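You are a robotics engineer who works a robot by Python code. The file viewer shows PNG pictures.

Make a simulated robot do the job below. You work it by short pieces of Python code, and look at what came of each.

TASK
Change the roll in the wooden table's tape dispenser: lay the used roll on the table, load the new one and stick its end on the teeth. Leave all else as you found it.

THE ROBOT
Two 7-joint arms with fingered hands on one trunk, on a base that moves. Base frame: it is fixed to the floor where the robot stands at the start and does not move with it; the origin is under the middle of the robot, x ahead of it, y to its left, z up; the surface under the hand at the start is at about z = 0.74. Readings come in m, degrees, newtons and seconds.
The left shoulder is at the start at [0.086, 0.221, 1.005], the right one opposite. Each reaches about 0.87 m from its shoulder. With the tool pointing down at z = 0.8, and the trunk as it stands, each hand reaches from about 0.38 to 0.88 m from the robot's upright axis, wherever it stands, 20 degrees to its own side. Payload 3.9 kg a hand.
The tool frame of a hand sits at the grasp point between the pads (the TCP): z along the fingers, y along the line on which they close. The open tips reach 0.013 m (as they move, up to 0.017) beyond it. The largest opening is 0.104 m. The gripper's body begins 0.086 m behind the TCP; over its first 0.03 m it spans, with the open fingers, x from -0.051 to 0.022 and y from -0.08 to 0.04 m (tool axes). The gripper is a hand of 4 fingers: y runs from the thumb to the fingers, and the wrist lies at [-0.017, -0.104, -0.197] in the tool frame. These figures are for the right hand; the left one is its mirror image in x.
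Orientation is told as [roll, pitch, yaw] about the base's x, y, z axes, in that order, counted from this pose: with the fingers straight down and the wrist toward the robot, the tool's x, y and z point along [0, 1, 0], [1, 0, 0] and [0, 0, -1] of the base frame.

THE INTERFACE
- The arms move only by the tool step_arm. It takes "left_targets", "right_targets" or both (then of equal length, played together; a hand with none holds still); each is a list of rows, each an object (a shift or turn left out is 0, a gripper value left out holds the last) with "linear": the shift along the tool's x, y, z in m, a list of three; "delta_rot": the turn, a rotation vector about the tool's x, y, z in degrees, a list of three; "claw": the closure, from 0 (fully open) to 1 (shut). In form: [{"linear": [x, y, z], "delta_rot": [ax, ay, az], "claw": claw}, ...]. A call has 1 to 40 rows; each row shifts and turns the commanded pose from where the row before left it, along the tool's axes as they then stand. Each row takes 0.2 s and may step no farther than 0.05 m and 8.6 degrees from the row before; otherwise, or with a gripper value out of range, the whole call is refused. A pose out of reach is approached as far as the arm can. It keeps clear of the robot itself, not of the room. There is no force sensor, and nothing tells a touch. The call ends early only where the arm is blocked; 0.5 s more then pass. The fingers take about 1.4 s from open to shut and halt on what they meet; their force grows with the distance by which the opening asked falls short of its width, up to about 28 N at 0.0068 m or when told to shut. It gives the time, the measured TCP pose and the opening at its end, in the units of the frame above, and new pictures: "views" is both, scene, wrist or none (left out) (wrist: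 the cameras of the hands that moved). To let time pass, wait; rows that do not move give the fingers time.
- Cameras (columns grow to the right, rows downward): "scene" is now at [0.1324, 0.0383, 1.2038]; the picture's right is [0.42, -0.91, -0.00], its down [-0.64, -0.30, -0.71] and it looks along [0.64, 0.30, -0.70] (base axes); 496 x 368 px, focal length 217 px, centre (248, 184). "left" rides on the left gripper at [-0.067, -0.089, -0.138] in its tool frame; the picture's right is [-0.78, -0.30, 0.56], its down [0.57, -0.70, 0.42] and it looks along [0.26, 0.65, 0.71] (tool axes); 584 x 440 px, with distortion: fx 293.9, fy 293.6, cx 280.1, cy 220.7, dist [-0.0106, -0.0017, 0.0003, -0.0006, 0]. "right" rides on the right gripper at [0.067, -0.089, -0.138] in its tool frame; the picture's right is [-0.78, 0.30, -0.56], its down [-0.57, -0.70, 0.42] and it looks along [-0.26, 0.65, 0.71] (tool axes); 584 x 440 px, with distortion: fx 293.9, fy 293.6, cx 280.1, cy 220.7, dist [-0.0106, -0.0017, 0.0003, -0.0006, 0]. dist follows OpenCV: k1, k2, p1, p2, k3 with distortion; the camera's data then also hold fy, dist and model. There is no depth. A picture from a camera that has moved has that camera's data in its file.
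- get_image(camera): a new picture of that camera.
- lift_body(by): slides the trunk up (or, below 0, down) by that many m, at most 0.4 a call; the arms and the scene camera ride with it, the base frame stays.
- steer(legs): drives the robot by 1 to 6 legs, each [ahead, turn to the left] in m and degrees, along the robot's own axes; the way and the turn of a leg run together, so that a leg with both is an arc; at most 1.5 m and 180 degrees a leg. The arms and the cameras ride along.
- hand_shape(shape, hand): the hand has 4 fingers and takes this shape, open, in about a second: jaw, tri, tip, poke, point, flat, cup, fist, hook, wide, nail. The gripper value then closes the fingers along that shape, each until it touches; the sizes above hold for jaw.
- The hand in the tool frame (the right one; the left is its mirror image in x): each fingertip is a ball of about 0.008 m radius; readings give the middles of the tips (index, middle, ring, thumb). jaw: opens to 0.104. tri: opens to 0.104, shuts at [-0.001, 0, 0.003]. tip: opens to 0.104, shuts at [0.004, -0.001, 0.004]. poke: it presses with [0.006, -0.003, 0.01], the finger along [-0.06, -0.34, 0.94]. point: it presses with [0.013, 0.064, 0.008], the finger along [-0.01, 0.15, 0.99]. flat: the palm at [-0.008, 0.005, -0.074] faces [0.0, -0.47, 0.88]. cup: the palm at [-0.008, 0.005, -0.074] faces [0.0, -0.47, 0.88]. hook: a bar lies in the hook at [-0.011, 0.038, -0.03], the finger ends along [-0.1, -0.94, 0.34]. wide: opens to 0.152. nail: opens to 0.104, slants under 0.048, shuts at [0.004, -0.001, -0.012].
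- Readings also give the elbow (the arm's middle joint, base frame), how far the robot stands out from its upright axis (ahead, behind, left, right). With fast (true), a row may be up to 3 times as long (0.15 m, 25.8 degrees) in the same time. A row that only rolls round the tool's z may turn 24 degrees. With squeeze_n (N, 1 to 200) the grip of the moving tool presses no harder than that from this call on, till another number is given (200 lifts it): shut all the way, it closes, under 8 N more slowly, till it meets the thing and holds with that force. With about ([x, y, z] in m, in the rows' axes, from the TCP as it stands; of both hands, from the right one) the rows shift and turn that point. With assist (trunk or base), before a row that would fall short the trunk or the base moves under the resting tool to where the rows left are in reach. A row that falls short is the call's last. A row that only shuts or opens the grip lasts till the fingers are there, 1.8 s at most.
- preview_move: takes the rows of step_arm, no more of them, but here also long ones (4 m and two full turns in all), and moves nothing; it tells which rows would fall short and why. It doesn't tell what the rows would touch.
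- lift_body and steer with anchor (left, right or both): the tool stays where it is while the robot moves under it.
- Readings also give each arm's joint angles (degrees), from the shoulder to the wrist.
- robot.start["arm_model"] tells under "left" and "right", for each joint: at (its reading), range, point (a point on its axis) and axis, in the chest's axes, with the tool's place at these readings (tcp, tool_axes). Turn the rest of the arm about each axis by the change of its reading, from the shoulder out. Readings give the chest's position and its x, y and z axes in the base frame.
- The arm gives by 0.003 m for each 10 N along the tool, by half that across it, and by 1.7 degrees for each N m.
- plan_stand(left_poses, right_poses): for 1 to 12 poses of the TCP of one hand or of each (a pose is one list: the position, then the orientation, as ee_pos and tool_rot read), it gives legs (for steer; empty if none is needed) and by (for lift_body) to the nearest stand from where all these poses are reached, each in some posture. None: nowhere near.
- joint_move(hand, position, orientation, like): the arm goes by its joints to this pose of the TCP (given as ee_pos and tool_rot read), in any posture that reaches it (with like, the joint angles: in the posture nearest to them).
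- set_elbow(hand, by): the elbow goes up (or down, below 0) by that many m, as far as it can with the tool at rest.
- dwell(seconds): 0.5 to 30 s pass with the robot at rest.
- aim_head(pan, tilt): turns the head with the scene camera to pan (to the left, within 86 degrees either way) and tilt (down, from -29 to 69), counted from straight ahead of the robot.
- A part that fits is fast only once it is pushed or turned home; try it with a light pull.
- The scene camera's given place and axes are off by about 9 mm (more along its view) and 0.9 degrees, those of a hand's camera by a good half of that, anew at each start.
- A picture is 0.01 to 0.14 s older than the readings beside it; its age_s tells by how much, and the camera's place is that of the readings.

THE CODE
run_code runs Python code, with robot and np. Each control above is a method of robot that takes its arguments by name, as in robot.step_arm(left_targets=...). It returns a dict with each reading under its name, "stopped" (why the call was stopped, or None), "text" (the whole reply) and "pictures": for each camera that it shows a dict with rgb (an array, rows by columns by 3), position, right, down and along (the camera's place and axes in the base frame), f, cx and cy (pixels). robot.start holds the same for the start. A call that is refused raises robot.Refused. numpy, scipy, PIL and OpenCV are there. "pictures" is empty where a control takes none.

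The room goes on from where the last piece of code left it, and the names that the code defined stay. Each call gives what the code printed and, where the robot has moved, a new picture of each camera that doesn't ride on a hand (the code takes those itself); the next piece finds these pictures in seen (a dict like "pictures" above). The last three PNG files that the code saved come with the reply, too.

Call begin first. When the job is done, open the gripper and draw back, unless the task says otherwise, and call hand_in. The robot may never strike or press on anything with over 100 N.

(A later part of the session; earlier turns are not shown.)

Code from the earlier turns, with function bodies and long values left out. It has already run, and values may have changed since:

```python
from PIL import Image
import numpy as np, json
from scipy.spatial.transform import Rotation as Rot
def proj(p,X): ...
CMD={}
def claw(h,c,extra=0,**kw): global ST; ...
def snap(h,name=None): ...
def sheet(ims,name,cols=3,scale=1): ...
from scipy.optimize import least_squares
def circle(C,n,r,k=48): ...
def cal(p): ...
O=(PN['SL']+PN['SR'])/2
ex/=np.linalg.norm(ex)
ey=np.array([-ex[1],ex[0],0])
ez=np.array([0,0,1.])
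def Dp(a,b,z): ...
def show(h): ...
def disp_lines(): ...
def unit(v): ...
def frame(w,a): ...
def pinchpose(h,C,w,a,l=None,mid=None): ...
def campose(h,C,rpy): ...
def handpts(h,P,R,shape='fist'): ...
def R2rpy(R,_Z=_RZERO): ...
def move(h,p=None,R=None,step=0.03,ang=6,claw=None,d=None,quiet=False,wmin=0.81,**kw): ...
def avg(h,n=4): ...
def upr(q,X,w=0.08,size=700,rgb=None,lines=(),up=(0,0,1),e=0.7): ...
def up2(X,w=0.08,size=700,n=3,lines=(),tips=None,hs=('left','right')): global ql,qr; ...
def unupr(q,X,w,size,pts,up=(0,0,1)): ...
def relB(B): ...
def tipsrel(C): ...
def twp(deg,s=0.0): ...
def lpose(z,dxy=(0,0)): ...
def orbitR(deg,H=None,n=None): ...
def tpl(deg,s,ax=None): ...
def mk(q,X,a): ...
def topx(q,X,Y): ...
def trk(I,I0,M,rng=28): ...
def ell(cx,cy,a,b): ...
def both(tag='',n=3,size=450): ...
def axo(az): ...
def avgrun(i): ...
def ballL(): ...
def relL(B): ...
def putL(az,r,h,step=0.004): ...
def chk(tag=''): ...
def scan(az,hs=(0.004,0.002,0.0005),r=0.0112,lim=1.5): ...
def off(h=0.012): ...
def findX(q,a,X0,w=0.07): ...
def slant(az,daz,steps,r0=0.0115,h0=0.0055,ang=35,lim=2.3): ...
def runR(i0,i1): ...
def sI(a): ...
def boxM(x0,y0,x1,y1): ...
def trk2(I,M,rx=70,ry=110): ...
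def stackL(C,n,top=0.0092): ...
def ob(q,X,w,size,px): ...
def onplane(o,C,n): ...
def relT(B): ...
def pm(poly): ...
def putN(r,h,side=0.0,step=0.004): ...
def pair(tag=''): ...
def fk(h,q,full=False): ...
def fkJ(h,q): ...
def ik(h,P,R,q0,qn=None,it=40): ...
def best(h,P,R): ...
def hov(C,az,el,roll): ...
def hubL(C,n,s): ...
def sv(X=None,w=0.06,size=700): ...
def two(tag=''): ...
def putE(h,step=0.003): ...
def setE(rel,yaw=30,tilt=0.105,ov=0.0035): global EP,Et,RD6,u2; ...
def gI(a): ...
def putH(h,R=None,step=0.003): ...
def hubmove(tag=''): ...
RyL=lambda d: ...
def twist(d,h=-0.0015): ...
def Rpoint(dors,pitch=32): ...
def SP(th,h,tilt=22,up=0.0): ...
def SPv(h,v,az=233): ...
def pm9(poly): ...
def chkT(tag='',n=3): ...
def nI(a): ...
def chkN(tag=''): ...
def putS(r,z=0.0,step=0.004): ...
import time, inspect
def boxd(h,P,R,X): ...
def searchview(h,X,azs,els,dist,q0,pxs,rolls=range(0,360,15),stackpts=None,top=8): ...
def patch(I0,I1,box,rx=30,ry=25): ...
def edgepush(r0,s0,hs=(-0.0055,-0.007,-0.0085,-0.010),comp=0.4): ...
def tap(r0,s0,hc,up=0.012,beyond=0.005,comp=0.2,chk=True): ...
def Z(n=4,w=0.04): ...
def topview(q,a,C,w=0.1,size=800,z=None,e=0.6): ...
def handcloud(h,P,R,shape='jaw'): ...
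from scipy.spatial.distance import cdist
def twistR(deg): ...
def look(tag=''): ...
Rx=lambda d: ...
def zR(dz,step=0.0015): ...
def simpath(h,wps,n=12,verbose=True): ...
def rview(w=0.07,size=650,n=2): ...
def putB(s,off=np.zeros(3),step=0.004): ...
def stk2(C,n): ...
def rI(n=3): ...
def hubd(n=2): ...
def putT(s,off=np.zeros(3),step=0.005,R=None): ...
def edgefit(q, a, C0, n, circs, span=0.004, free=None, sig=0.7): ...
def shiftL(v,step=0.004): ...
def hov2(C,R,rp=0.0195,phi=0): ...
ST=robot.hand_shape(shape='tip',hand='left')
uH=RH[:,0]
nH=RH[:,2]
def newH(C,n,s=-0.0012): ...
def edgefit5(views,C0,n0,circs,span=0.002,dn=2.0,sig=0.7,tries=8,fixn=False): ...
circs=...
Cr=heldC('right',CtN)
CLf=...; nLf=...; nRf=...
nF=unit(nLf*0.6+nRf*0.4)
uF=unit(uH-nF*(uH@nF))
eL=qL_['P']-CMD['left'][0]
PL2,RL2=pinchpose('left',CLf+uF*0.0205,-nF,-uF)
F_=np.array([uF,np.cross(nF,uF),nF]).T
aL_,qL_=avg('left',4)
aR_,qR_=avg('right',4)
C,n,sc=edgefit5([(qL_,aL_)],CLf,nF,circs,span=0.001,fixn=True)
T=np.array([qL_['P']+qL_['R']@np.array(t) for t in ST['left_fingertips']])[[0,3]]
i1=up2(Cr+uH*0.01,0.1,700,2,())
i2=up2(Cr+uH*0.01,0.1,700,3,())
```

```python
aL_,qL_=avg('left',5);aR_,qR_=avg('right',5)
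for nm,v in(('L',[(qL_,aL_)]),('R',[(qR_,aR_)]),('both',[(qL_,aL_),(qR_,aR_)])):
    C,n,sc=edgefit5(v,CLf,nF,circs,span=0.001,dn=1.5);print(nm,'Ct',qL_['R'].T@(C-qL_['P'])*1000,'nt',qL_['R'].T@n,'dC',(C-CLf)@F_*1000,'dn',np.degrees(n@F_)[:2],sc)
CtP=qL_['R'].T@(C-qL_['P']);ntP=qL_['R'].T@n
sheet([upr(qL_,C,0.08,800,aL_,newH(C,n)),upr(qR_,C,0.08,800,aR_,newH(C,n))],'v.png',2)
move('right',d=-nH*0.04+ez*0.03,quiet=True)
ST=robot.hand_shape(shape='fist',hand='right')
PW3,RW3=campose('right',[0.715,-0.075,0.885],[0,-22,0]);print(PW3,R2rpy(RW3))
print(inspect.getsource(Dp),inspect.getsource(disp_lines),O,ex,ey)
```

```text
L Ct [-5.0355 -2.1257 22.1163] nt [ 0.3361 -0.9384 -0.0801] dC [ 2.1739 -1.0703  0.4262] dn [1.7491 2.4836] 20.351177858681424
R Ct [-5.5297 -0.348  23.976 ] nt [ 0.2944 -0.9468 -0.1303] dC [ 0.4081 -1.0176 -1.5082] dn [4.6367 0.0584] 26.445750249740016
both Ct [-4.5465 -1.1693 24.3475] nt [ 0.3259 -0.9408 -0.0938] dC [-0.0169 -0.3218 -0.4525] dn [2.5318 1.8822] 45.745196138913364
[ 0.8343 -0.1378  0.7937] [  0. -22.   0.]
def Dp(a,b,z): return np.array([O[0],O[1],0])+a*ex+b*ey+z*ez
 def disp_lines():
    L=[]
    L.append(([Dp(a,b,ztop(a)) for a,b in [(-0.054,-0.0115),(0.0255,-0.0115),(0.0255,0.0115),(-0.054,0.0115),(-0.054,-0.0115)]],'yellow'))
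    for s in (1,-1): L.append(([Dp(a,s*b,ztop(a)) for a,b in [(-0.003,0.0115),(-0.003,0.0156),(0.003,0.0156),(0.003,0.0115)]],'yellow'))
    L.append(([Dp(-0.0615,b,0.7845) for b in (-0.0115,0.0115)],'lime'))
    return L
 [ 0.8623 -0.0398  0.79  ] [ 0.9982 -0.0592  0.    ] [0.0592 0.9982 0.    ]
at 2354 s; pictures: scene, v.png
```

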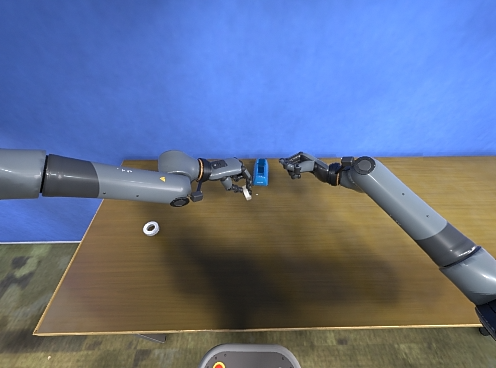

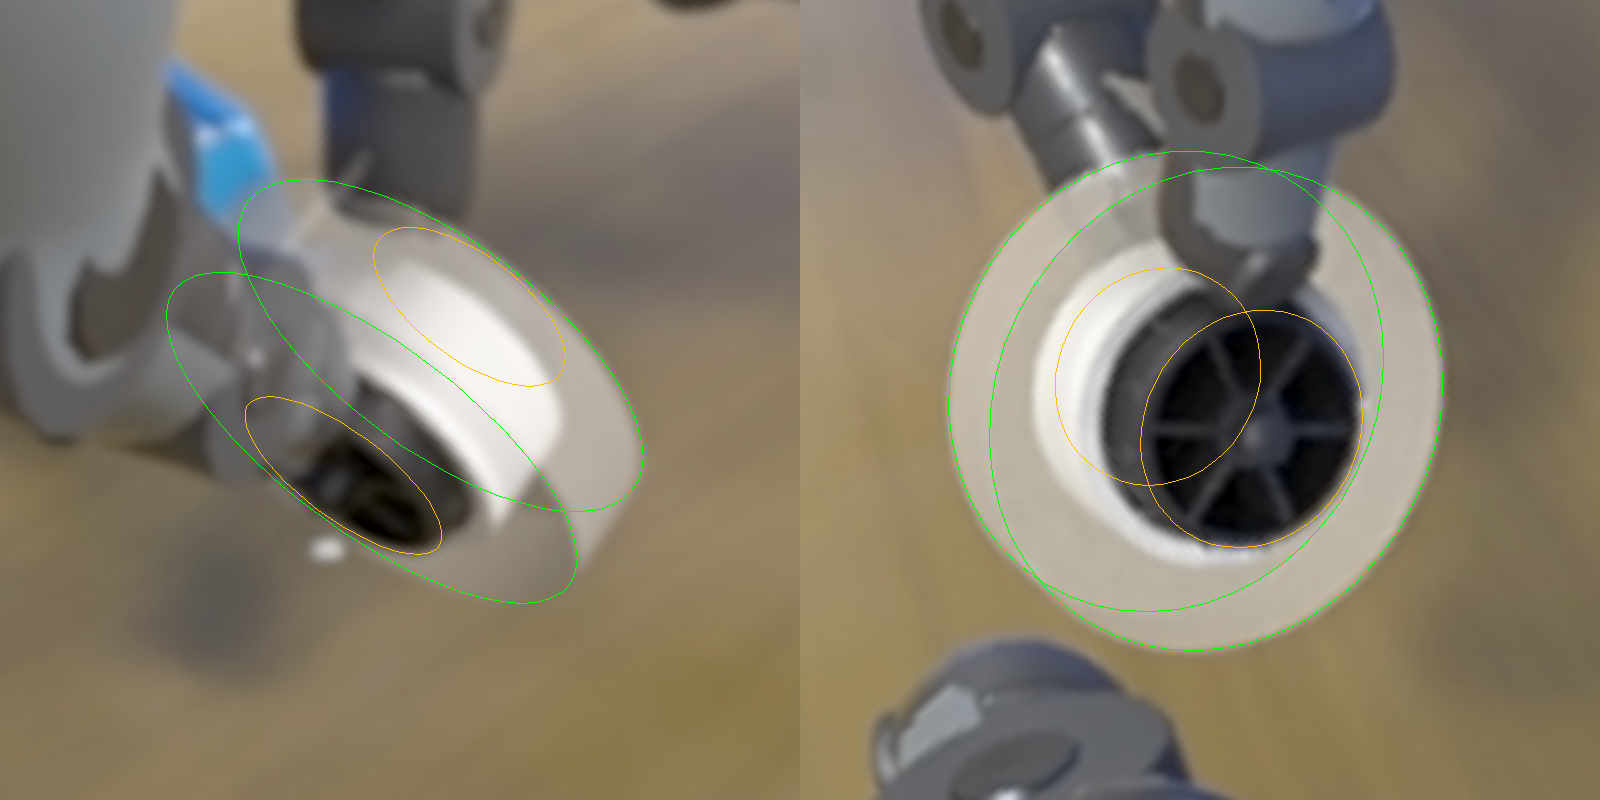

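```python
simpath('right',[([0.76,-0.16,0.90],RW3),(PW3+ez*0.04,RW3),(PW3,RW3)])
move('right',[0.76,-0.17,0.90],RW3,quiet=True);move('right',PW3+ez*0.04,RW3,quiet=True);move('right',PW3,RW3,step=0.015)
a,q=avg('right',5)
Image.fromarray(np.hstack([upr(q,Dp(-0.015,0,0.785),0.11,950,a,disp_lines(),e=0.8),upr(q,Dp(-0.015,0,0.785),0.11,950,a,(),e=0.6)])).save('v.png')
```

```text
[ 0.76 -0.16  0.9 ] [  0. -22.   0.] q [ 25.  47. -41. 115.   2. -64.  63.] e 0.000 jump 12 wrist 0.953 elbow 0.969 low 0.831
[ 0.834 -0.138  0.834] [  0. -22.   0.] q [ 33.  36. -46.  91.  -3. -53.  64.] e 0.000 jump 2 wrist 0.977 elbow 0.956 low 0.795
[ 0.834 -0.138  0.794] [  0. -22.   0.] q [ 31.  33. -48.  85.  -7. -48.  68.] e 0.000 jump 1 wrist 0.937 elbow 0.946 low 0.755
right pos [ 0.8332 -0.1404  0.7942] rpy [  0.  -22.2   0.1] gap 0.0 err mm [-1.1 -2.6  0.5] deg 0.22 q [33.7, 36.2, -52.1, 84.8, -6.6, -46.9, 72.3] elbow [0.3818, -0.3573, 0.9618] chest z 1.1477
at 2360 s; pictures: scene, v.png
```

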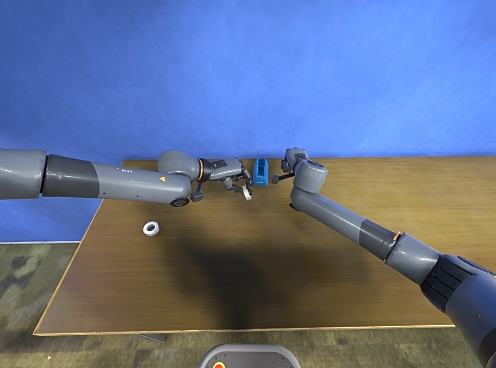

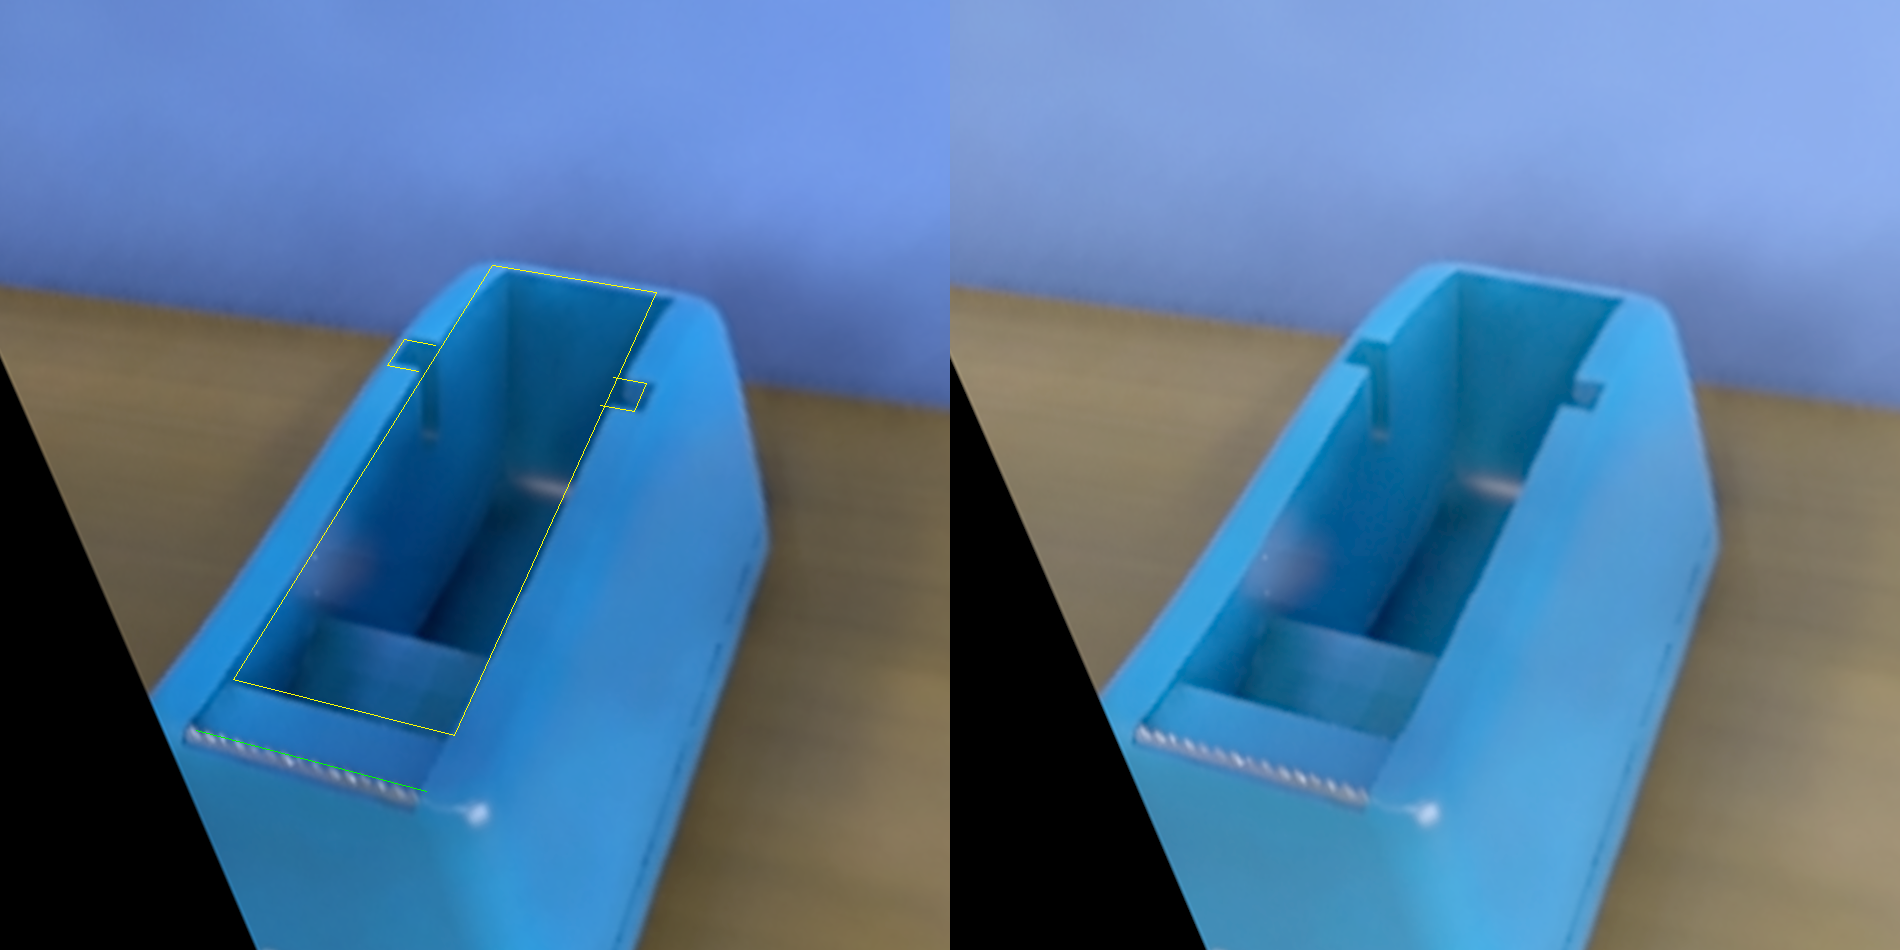

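```python
def loadpose(C,lean=17,yaw=0,roll=0):
    n=Rot.from_rotvec(ez*np.radians(yaw)).as_matrix()@Rot.from_rotvec(ex*np.radians(roll)).as_matrix()@ey
    ap=-ez*np.cos(np.radians(lean))+ex*np.sin(np.radians(lean))
    rad=CtP-np.array([-0.004,-0.0013,0.0024])   # pinch point -> roll centre, tool frame
    R=frame(n,ap)@frame(ntP,rad).T
    return np.array(C)-R@CtP,R
PLd,RLd=loadpose(Dp(0,0.0012,0.778));print(PLd,R2rpy(RLd))
dispcl=np.array([Dp(a,b,z) for a in np.linspace(-0.07,0.06,10) for b,z in[(-0.032,0.745),(-0.025,0.768),(-0.017,0.79),(0,0.80),(0.017,0.79),(0.032,0.745)]])
clL=np.vstack([handcloud('left',PLd+ez*z,RLd,'fist') for z in(0,0.04)]+[dispcl])
def findR(X,azs,els,dist,cl,pxs=[(70,120),(60,220),(70,340),(130,380),(130,60)],top=5,minclear=0.015):
    res=searchview('right',X,azs,els,dist,ST['right_joint angles'],pxs,rolls=range(0,360,12))
    res=[(r,cdist(handcloud('right',r[5],r[6],'fist'),cl).min()) for r in res]
    cand=sorted([x for x in res if x[0][0]>18 and x[1]>minclear and handpts('right',x[0][5],x[0][6])[:,0].max()<0.94],key=lambda x:-x[1])[:top]
    for r,c in cand: print(r[1:5],'marg %.0f'%r[0],np.round(r[5],3),np.round(R2rpy(r[6])),np.round(r[7]),np.round(r[8],2),'low',handpts('right',r[5],r[6])[:,2].min().round(3),'clear %.3f'%c)
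    return [c[0] for c in cand]
cF=findR(Dp(0,0,0.79),[176.6],(18,26,34),0.19,clL);print()
cS=findR(Dp(0,0,0.79),[266.6],(15,25,35),0.19,clL)
```

```text
[ 0.8594 -0.0358  0.8025] [ 15.7495 -10.7551 -76.6449]
(176.6, 18, (70, 120), 0) marg 37 [ 0.78  -0.15   0.802] [ -9. -38. -19.] [ 29.  29. -58.  85. -37. -78.  92.] [ 0.36 -0.33  0.93] low 0.775 clear 0.049
(176.6, 18, (60, 220), 348) marg 45 [ 0.798 -0.138  0.814] [ 10. -48. -29.] [ 27.  28. -57.  80. -52. -70. 112.] [ 0.36 -0.33  0.92] low 0.776 clear 0.040
(176.6, 26, (70, 120), 0) marg 35 [ 0.783 -0.15   0.813] [-11. -30. -18.] [ 32.  29. -57.  89. -26. -80.  83.] [ 0.38 -0.33  0.94] low 0.79 clear 0.038
(176.6, 26, (60, 220), 348) marg 44 [ 0.802 -0.138  0.822] [  5. -41. -25.] [ 29.  30. -56.  85. -40. -71. 102.] [ 0.37 -0.33  0.93] low 0.792 clear 0.038
(176.6, 26, (70, 120), 348) marg 34 [ 0.773 -0.145  0.791] [  0. -27. -29.] [ 30.  29. -56.  89. -23. -81.  94.] [ 0.37 -0.33  0.93] low 0.777 clear 0.036

(266.6, 35, (70, 120), 204) marg 22 [ 0.748 -0.116  0.804] [ 39.  82. -22.] [ 60.  26. -42.  32. 103. -93.  67.] [ 0.48 -0.28  1.04] low 0.758 clear 0.050
(266.6, 35, (70, 120), 192) marg 21 [ 0.743 -0.102  0.823] [ -65.   86. -134.] [ 56.  30. -40.  42. 106. -94.  83.] [ 0.47 -0.3   1.03] low 0.779 clear 0.047
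(266.6, 35, (60, 220), 180) marg 28 [ 0.76  -0.1    0.805] [ -32.   74. -113.] [ 50.  33. -38.  58.  94. -87. 105.] [ 0.45 -0.33  1.02] low 0.763 clear 0.033
(266.6, 35, (70, 120), 180) marg 20 [ 0.744 -0.088  0.843] [ -99.   77. -174.] [ 54.  31. -38.  47. 110. -95.  98.] [ 0.46 -0.31  1.03] low 0.791 clear 0.033
(266.6, 25, (60, 220), 168) marg 26 [ 0.757 -0.093  0.812] [ -85.   73. -170.] [ 51.  31. -37.  49. 106. -89. 106.] [ 0.45 -0.32  1.02] low 0.764 clear 0.032
at 2360 s; pictures: none, as the robot has not moved
```

```python
r=cF[3];PWF,RWF=r[5],r[6]
move('right',PWF+np.array([0,-0.01,0.02]),RWF,quiet=True);move('right',PWF,RWF,step=0.01)
aD,qD=avg('right',6)
def putL(a,b,z,step=0.004,**kw):
    P,R=loadpose(Dp(a,b,z),**{**LP,**kw});move('left',P,R,step=step,ang=3,quiet=True)
LP=dict(lean=17,yaw=0,roll=0)
P,R=loadpose(Dp(-0.10,0.01,0.84));move('left',P,R,step=0.012,ang=3,quiet=True)
putL(0,0.0012,0.84,step=0.012);putL(0,0.0012,0.825);show('left')
def curL(q=None):
    q=q or cal(snap('left'));return q['P']+q['R']@CtP,q['R']@ntP
C,n=curL();print((C-Dp(0,0,0))@np.array([ex,ey,ez]).T,n)
ims=up2(Dp(0,0,0.805),0.1,950,4,disp_lines()+newH(C,n))
sheet(ims,'v.png',2)
```

```text
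right pos [ 0.8019 -0.1371  0.8238] rpy [  5.4 -40.9 -25.5] gap 0.0 err mm [-0.1  0.8  2.1] deg 0.12 q [26.4, 26.3, -51.6, 84.3, -43.2, -68.5, 98.8] elbow [0.354, -0.3185, 0.9159] chest z 1.1467 
left pos [ 0.8607 -0.0337  0.8472] rpy [ 16.  -10.4 -76.5] gap 0.0098 err mm [ 1.3  2.1 -2.3] deg 0.47 q [97.4, 22.4, -138.7, 57.8, 50.1, 25.2, 52.3] elbow [0.5133, 0.2164, 1.1883] chest z 1.1491 
[0.001  0.0023 0.8235] [0.0568 0.9984 0.0042]
at 2368 s; pictures: scene, v.png
```

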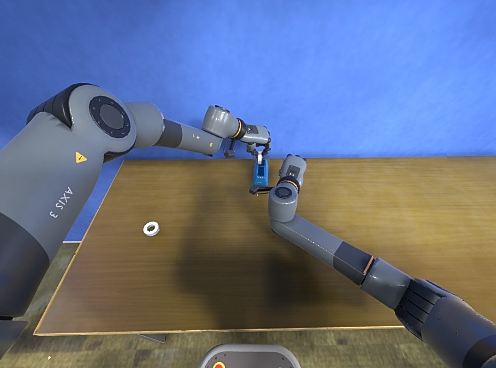

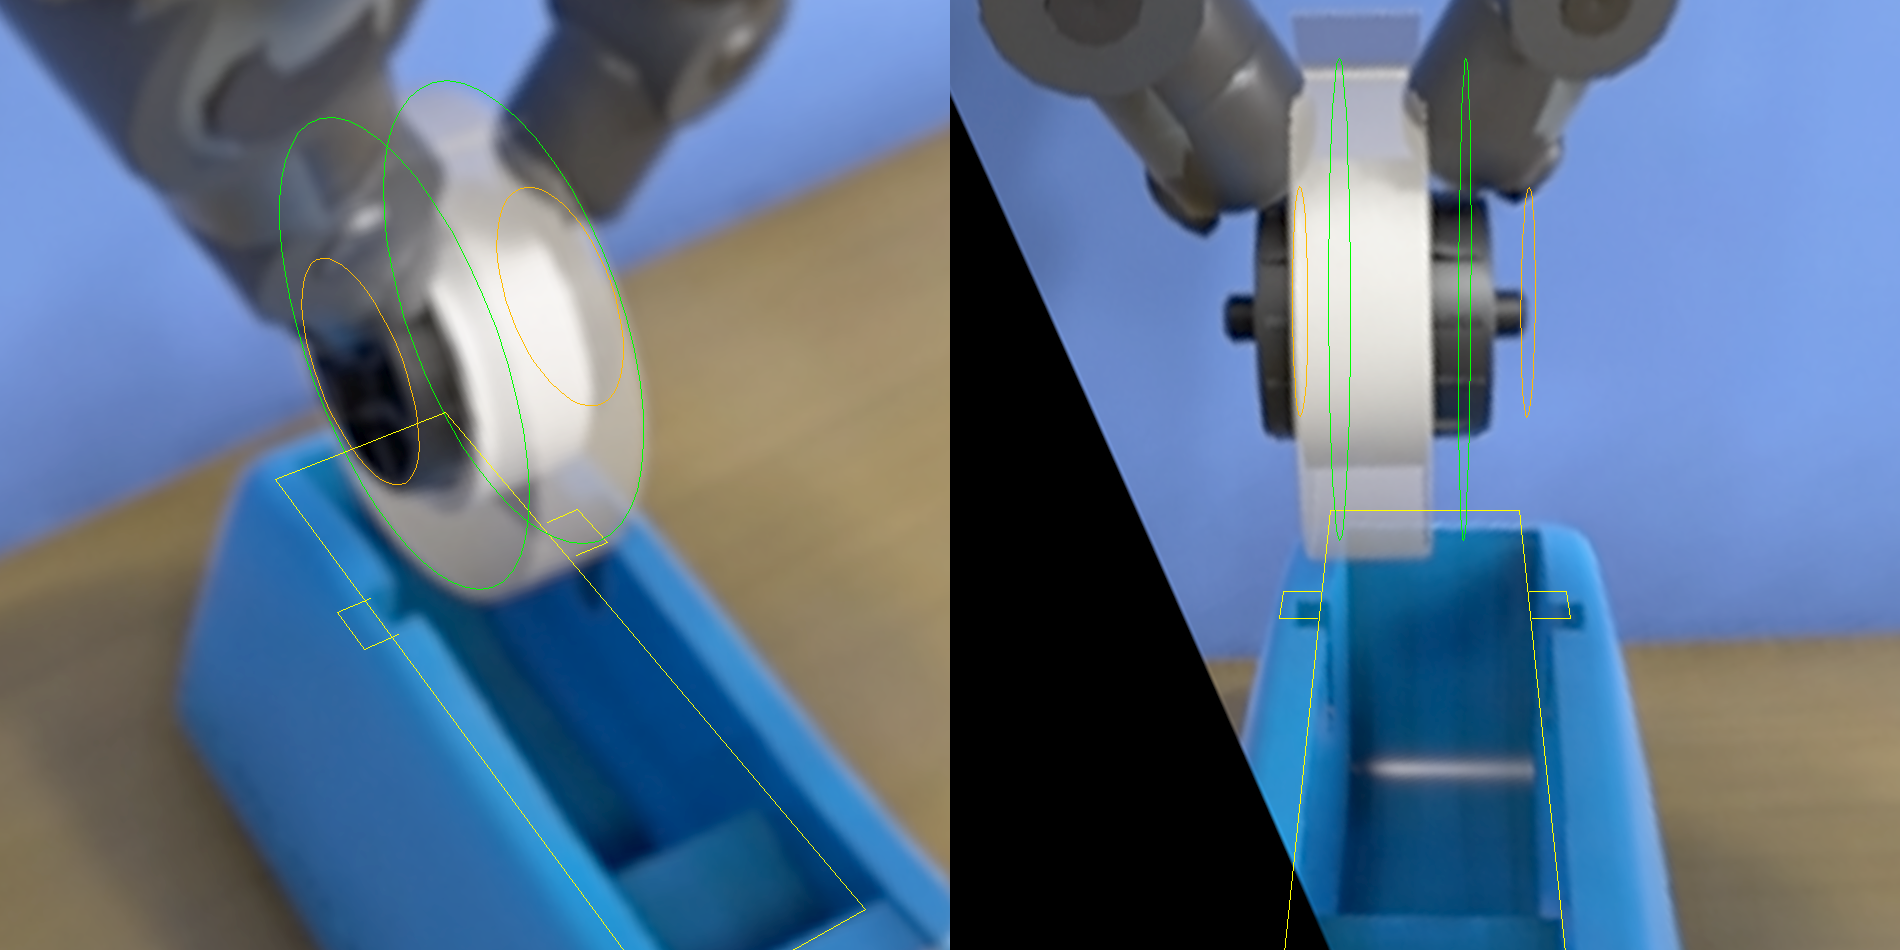

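```python
bL=0.0012-0.0065
putL(0,bL,0.825);putL(0,bL,0.813,step=0.003);show('left')
XV=Dp(0,0,0.80)
aL_,qL_=avg('left',6);aR_,qR_=avg('right',6)
C,n=curL(qL_);print((C-Dp(0,0,0))@np.array([ex,ey,ez]).T,n)
sheet([upr(qL_,XV,0.07,980,aL_,newH(C,n),e=0.6),upr(qR_,XV,0.07,980,aR_,(),e=0.7)],'v.png',2)
```

```text
left pos [ 0.8596 -0.0408  0.8356] rpy [ 16.  -10.4 -76.5] gap 0.0085 err mm [ 0.6  1.4 -1.9] deg 0.47 q [94.0, 22.9, -133.8, 54.9, 40.4, 24.2, 57.6] elbow [0.512, 0.2227, 1.1667] chest z 1.1443 
[ 0.0003 -0.0042  0.8118] [0.0574 0.9983 0.0048]
at 2370 s; pictures: scene, v.png
```

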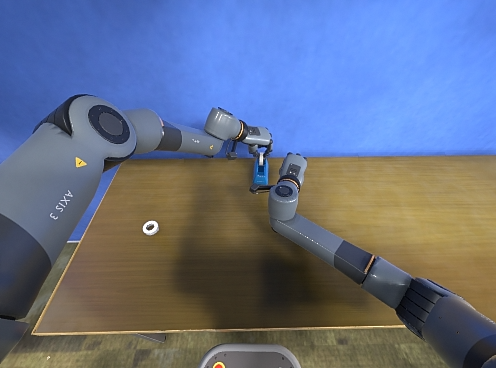

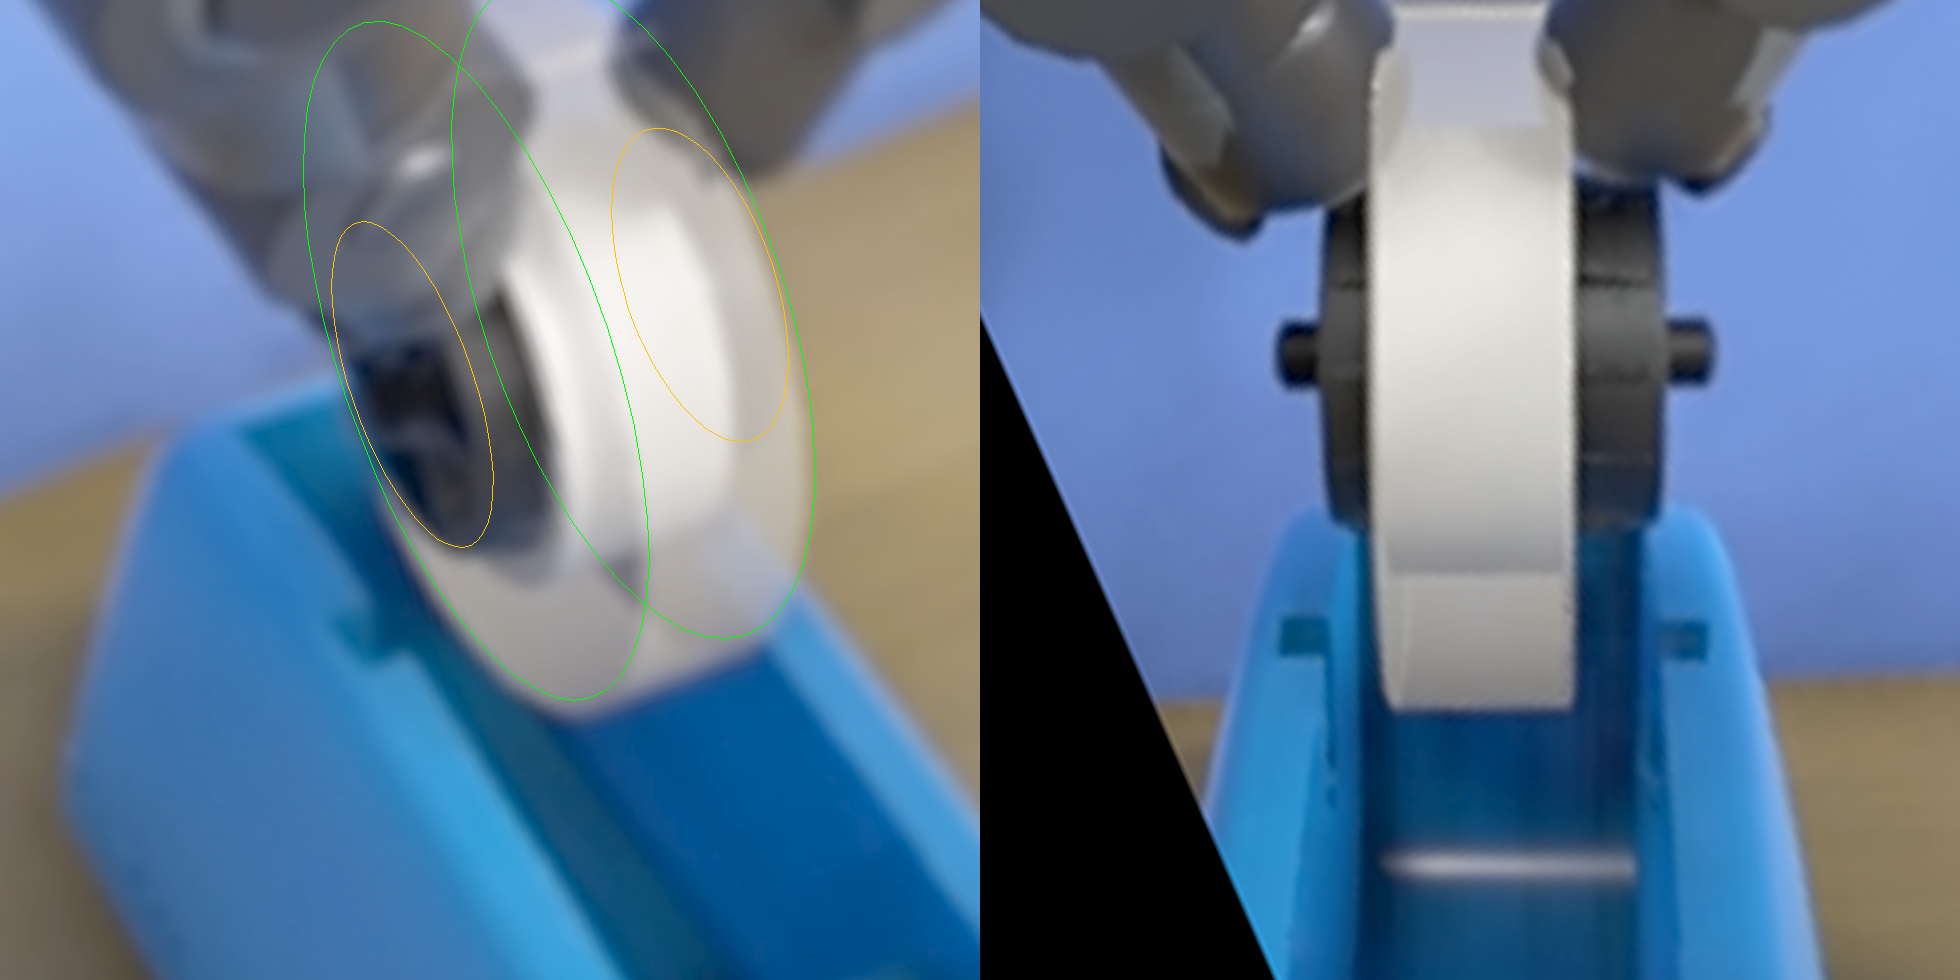

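```python
circs=[(-0.00625,0.0242,1),(0.00625,0.0242,1),(-0.00625,0.01525,0.5),(0.00625,0.01525,0.5),(0.0099,0.0116,1)]
Cf,nf,sc=edgefit5([(qL_,aL_)],C,n,circs,span=0.001,fixn=True);print('roll shift',(Cf-C)@np.array([ex,ey,ez]).T*1000)
Dm=np.array([ex,ey,ez]).T
def solveoff(Hc,slotL,pinsR,slotsR,qL,qR,w,size,XV):
    # Hc: hub centre in left frame. returns slot midpoint minus hub centre (a,b,z)
    sl=unupr(qL,XV,w,size,slotL);pr=unupr(qR,XV,w,size,pinsR);sr=unupr(qR,XV,w,size,slotsR)
    def res(x):
        S=Hc+Dm@x[:3];sh=Dm@x[3:6]
        cs=[S+ex*a+ey*b+ez*a*0.105 for a,b in[(0.003,0.0157),(-0.003,0.0157),(-0.003,0.012),(0.003,0.012)]]
        r1=(proj(qL,cs)-sl).ravel()
        r2=(proj(qR,[Hc+sh+ey*b for b in(0.0152,-0.0152)])-pr).ravel()
        r3=(proj(qR,[S+sh+ey*b for b in(0.0157,-0.0157)])-sr).ravel()
        return np.r_[r1,r2*2,r3*2,x[3:6]/0.01]
    s=least_squares(res,np.r_[0,0,-0.02,0,0,0],x_scale=0.001);print('off mm',s.x[:3]*1000,'cam shift',s.x[3:]*1000,'rms',np.sqrt(np.mean(s.fun**2)));return s.x[:3]
for Cc in(C,Cf):
    off=solveoff(Cc-n*0.0013,[(330,622),(370,665),(415,648),(372,605)],[(1275-980,353),(1715-980,351)],[(1279-980,637),(1708-980,640)],qL_,qR_,0.07,980,XV)
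Image.fromarray(upr(qL_,XV,0.07,980,aL_,newH(Cf,n),e=0.6)).save('v.png')
```

```text
roll shift [ 0.9299 -0.137  -1.8509]
off mm [  1.838    0.1602 -23.3212] cam shift [-1.5209  3.7061 -0.7055] rms 0.5938428525079333
off mm [  2.0523   0.0179 -23.1546] cam shift [-3.0852  3.908   1.2884] rms 0.3954686697618962
at 2370 s; pictures: v.png
```

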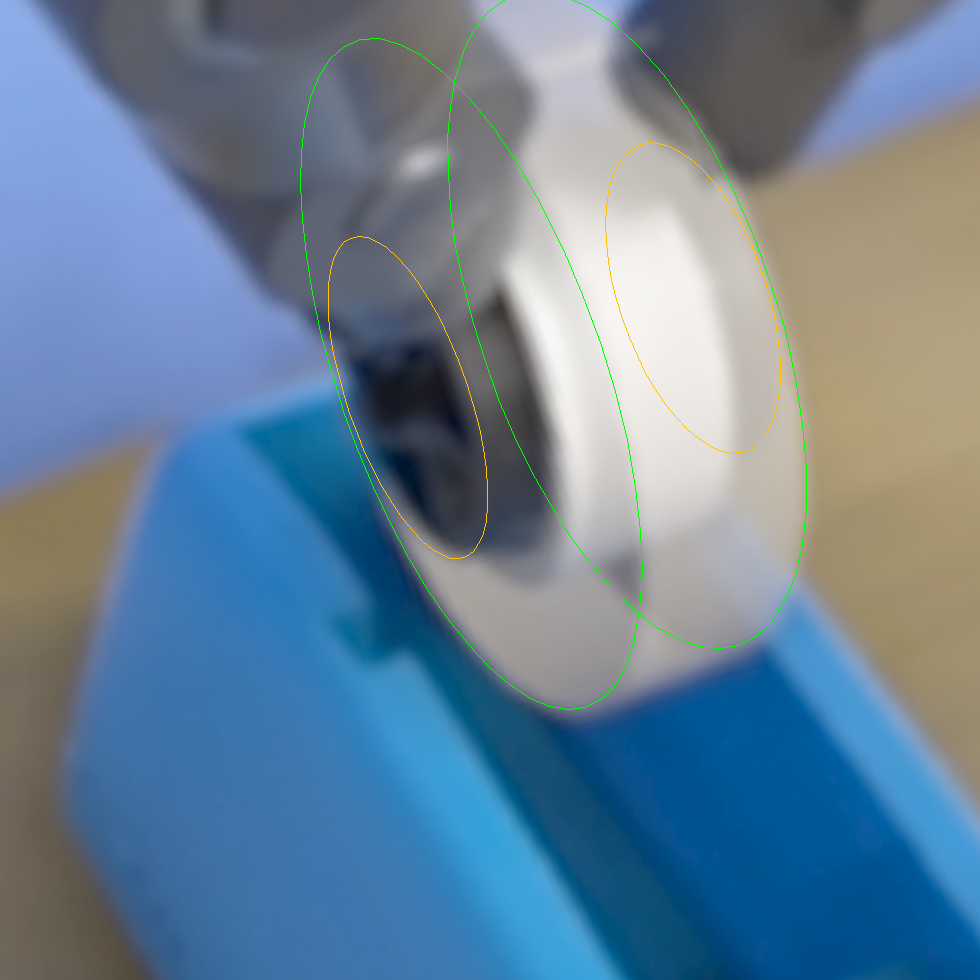

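```python
aL0=0.002;zL=0.813
putL(aL0,bL,zL);zL-=0.010;putL(aL0,bL,zL,step=0.004);show('left')
XV=Dp(0,0,0.795)
def lookD(w=0.06):
    global aL_,qL_,aR_,qR_,C,n
    aL_,qL_=avg('left',5);aR_,qR_=avg('right',5);C,n=curL(qL_)
    sheet([upr(qL_,XV,w,980,aL_,(),e=0.5),upr(qR_,XV,w,980,aR_,(),e=0.7)],'v.png',2)
lookD()
```

```text
left pos [ 0.8633 -0.0397  0.8245] rpy [ 15.9 -10.4 -76.5] gap 0.0084 err mm [ 2.3  2.7 -3. ] deg 0.42 q [92.4, 21.5, -134.2, 52.0, 40.6, 25.1, 57.6] elbow [0.5147, 0.2181, 1.1577] chest z 1.1443
at 2372 s; pictures: scene, v.png
```

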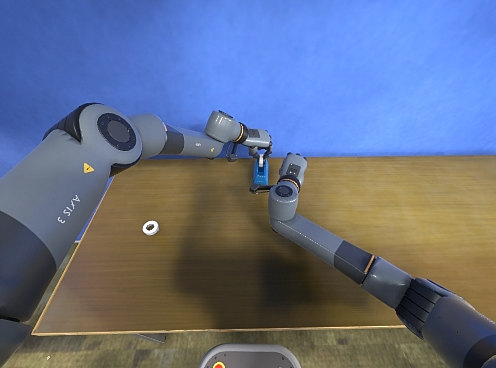

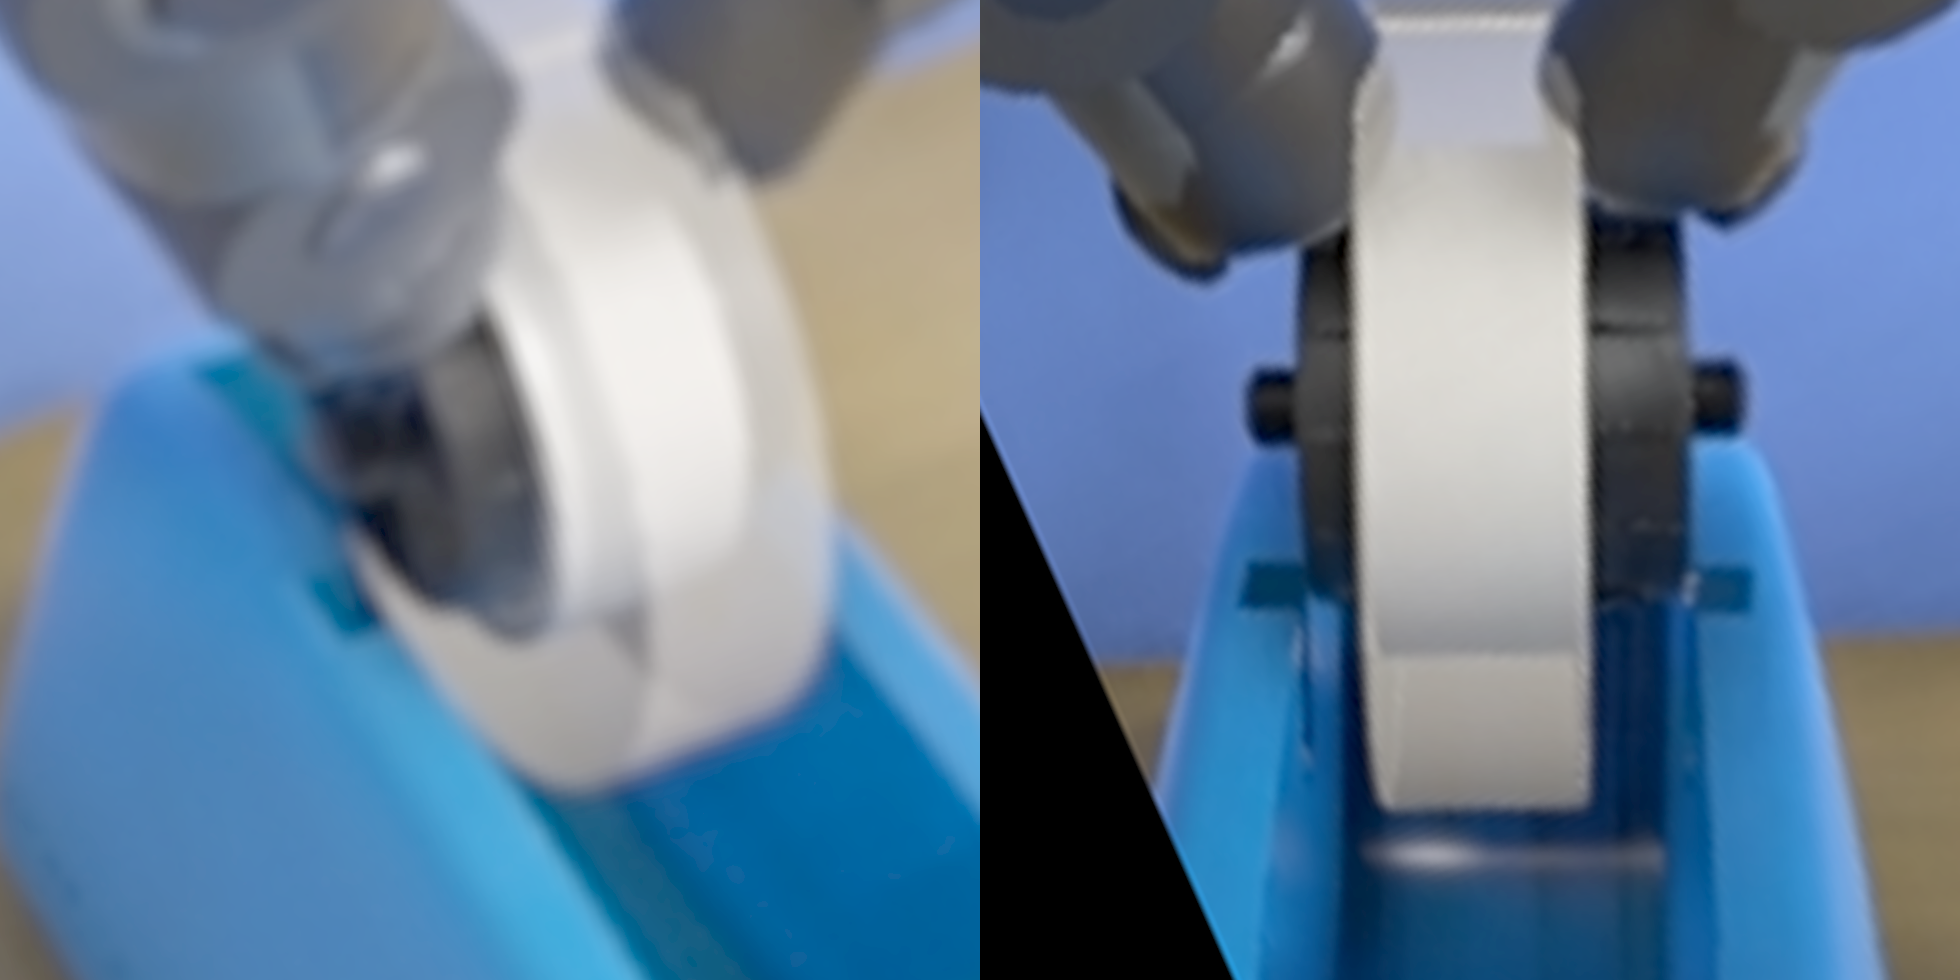

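```python
LP['roll']=1.2
zL-=0.008;putL(aL0,bL,zL,step=0.002);show('left')
XV=Dp(0,0,0.792);lookD(0.05)
```

```text
left pos [ 0.8624 -0.0413  0.8173] rpy [ 16.1  -9.3 -76.6] gap 0.0084 err mm [ 1.4  1.6 -2.2] deg 0.32 q [90.6, 20.5, -133.2, 49.6, 36.3, 24.8, 60.3] elbow [0.5094, 0.2148, 1.1441] chest z 1.1459
at 2373 s; pictures: scene, v.png
```

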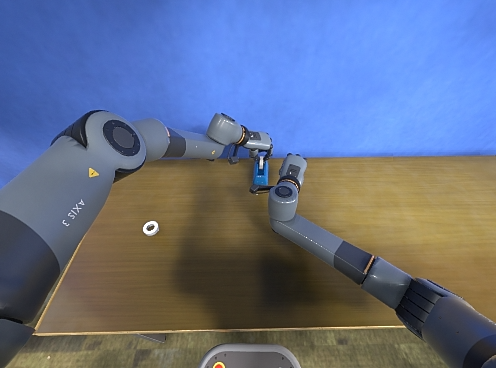

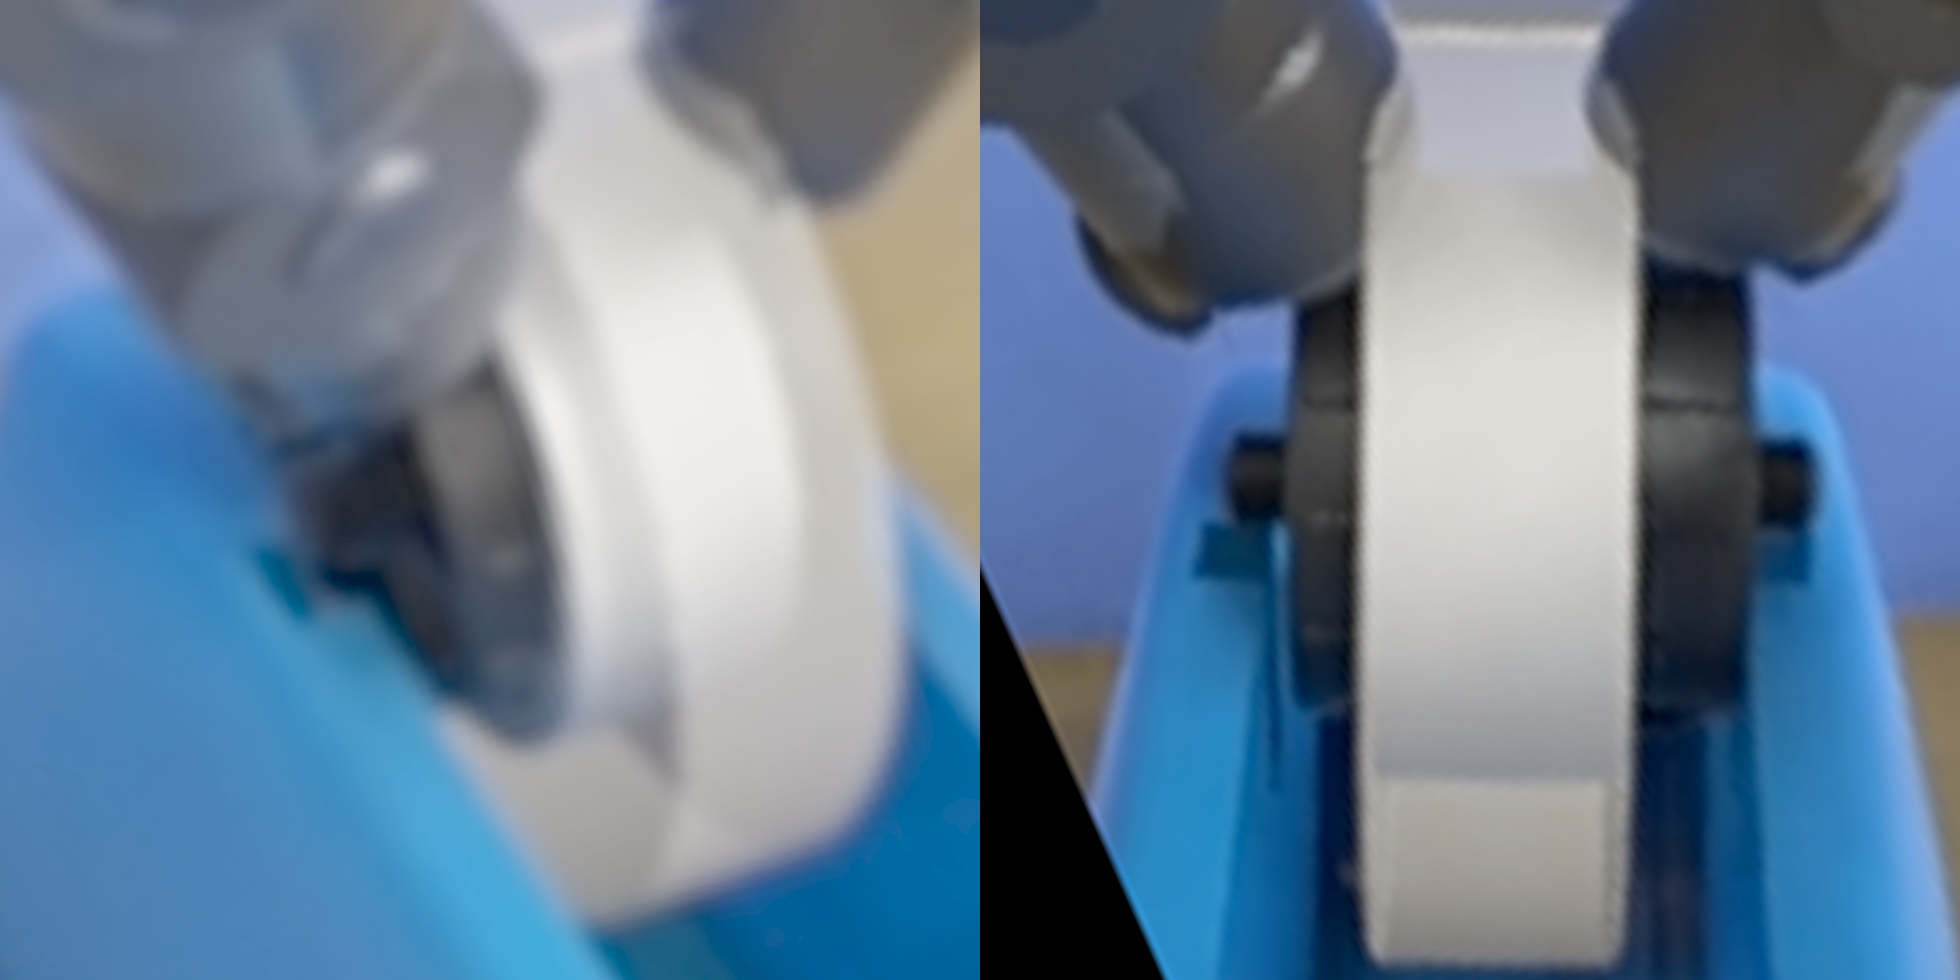

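```python
Cf,nf,sc=edgefit5([(qL_,aL_)],C+Dm@np.array([0.0009,-0.0001,-0.0018]),n,circs,span=0.0007,fixn=True);print('roll shift',(Cf-C)@Dm*1000)
for Cc in(C,Cf):
    off=solveoff(Cc-n*0.0013,[(245,548),(305,620),(362,597),(300,528)],[(1225-980,477),(1817-980,484)],[(1198-980,551),(1812-980,554)],qL_,qR_,0.05,980,XV)
H=Cf-n*0.0013
S=H+Dm@off
L=[(circle(H+n*o,n,0.0022),'orange') for o in(0.0112,0.0152)]+[(circle(H+n*0.0112,n,0.0116),'orange')]+[(np.array([S+ex*a+ey*b+ez*a*0.105 for a,b in[(0.003,0.012),(0.003,0.0157),(-0.003,0.0157),(-0.003,0.012)]]),'yellow')]
Image.fromarray(np.hstack([upr(qL_,H+n*0.012,0.035,900,aL_,L,e=0.4),upr(qL_,H+n*0.012,0.035,900,aL_,(),e=0.4)])).save('v.png')
```

```text
roll shift [ 0.1395  0.0397 -1.7622]
off mm [ 0.0016  1.0389 -4.3947] cam shift [-2.1843  3.0701 -0.7829] rms 0.6843556619806559
off mm [ 0.8762  0.8472 -4.4229] cam shift [-3.0026  3.1265  1.1066] rms 0.4983290999852288
at 2373 s; pictures: v.png
```

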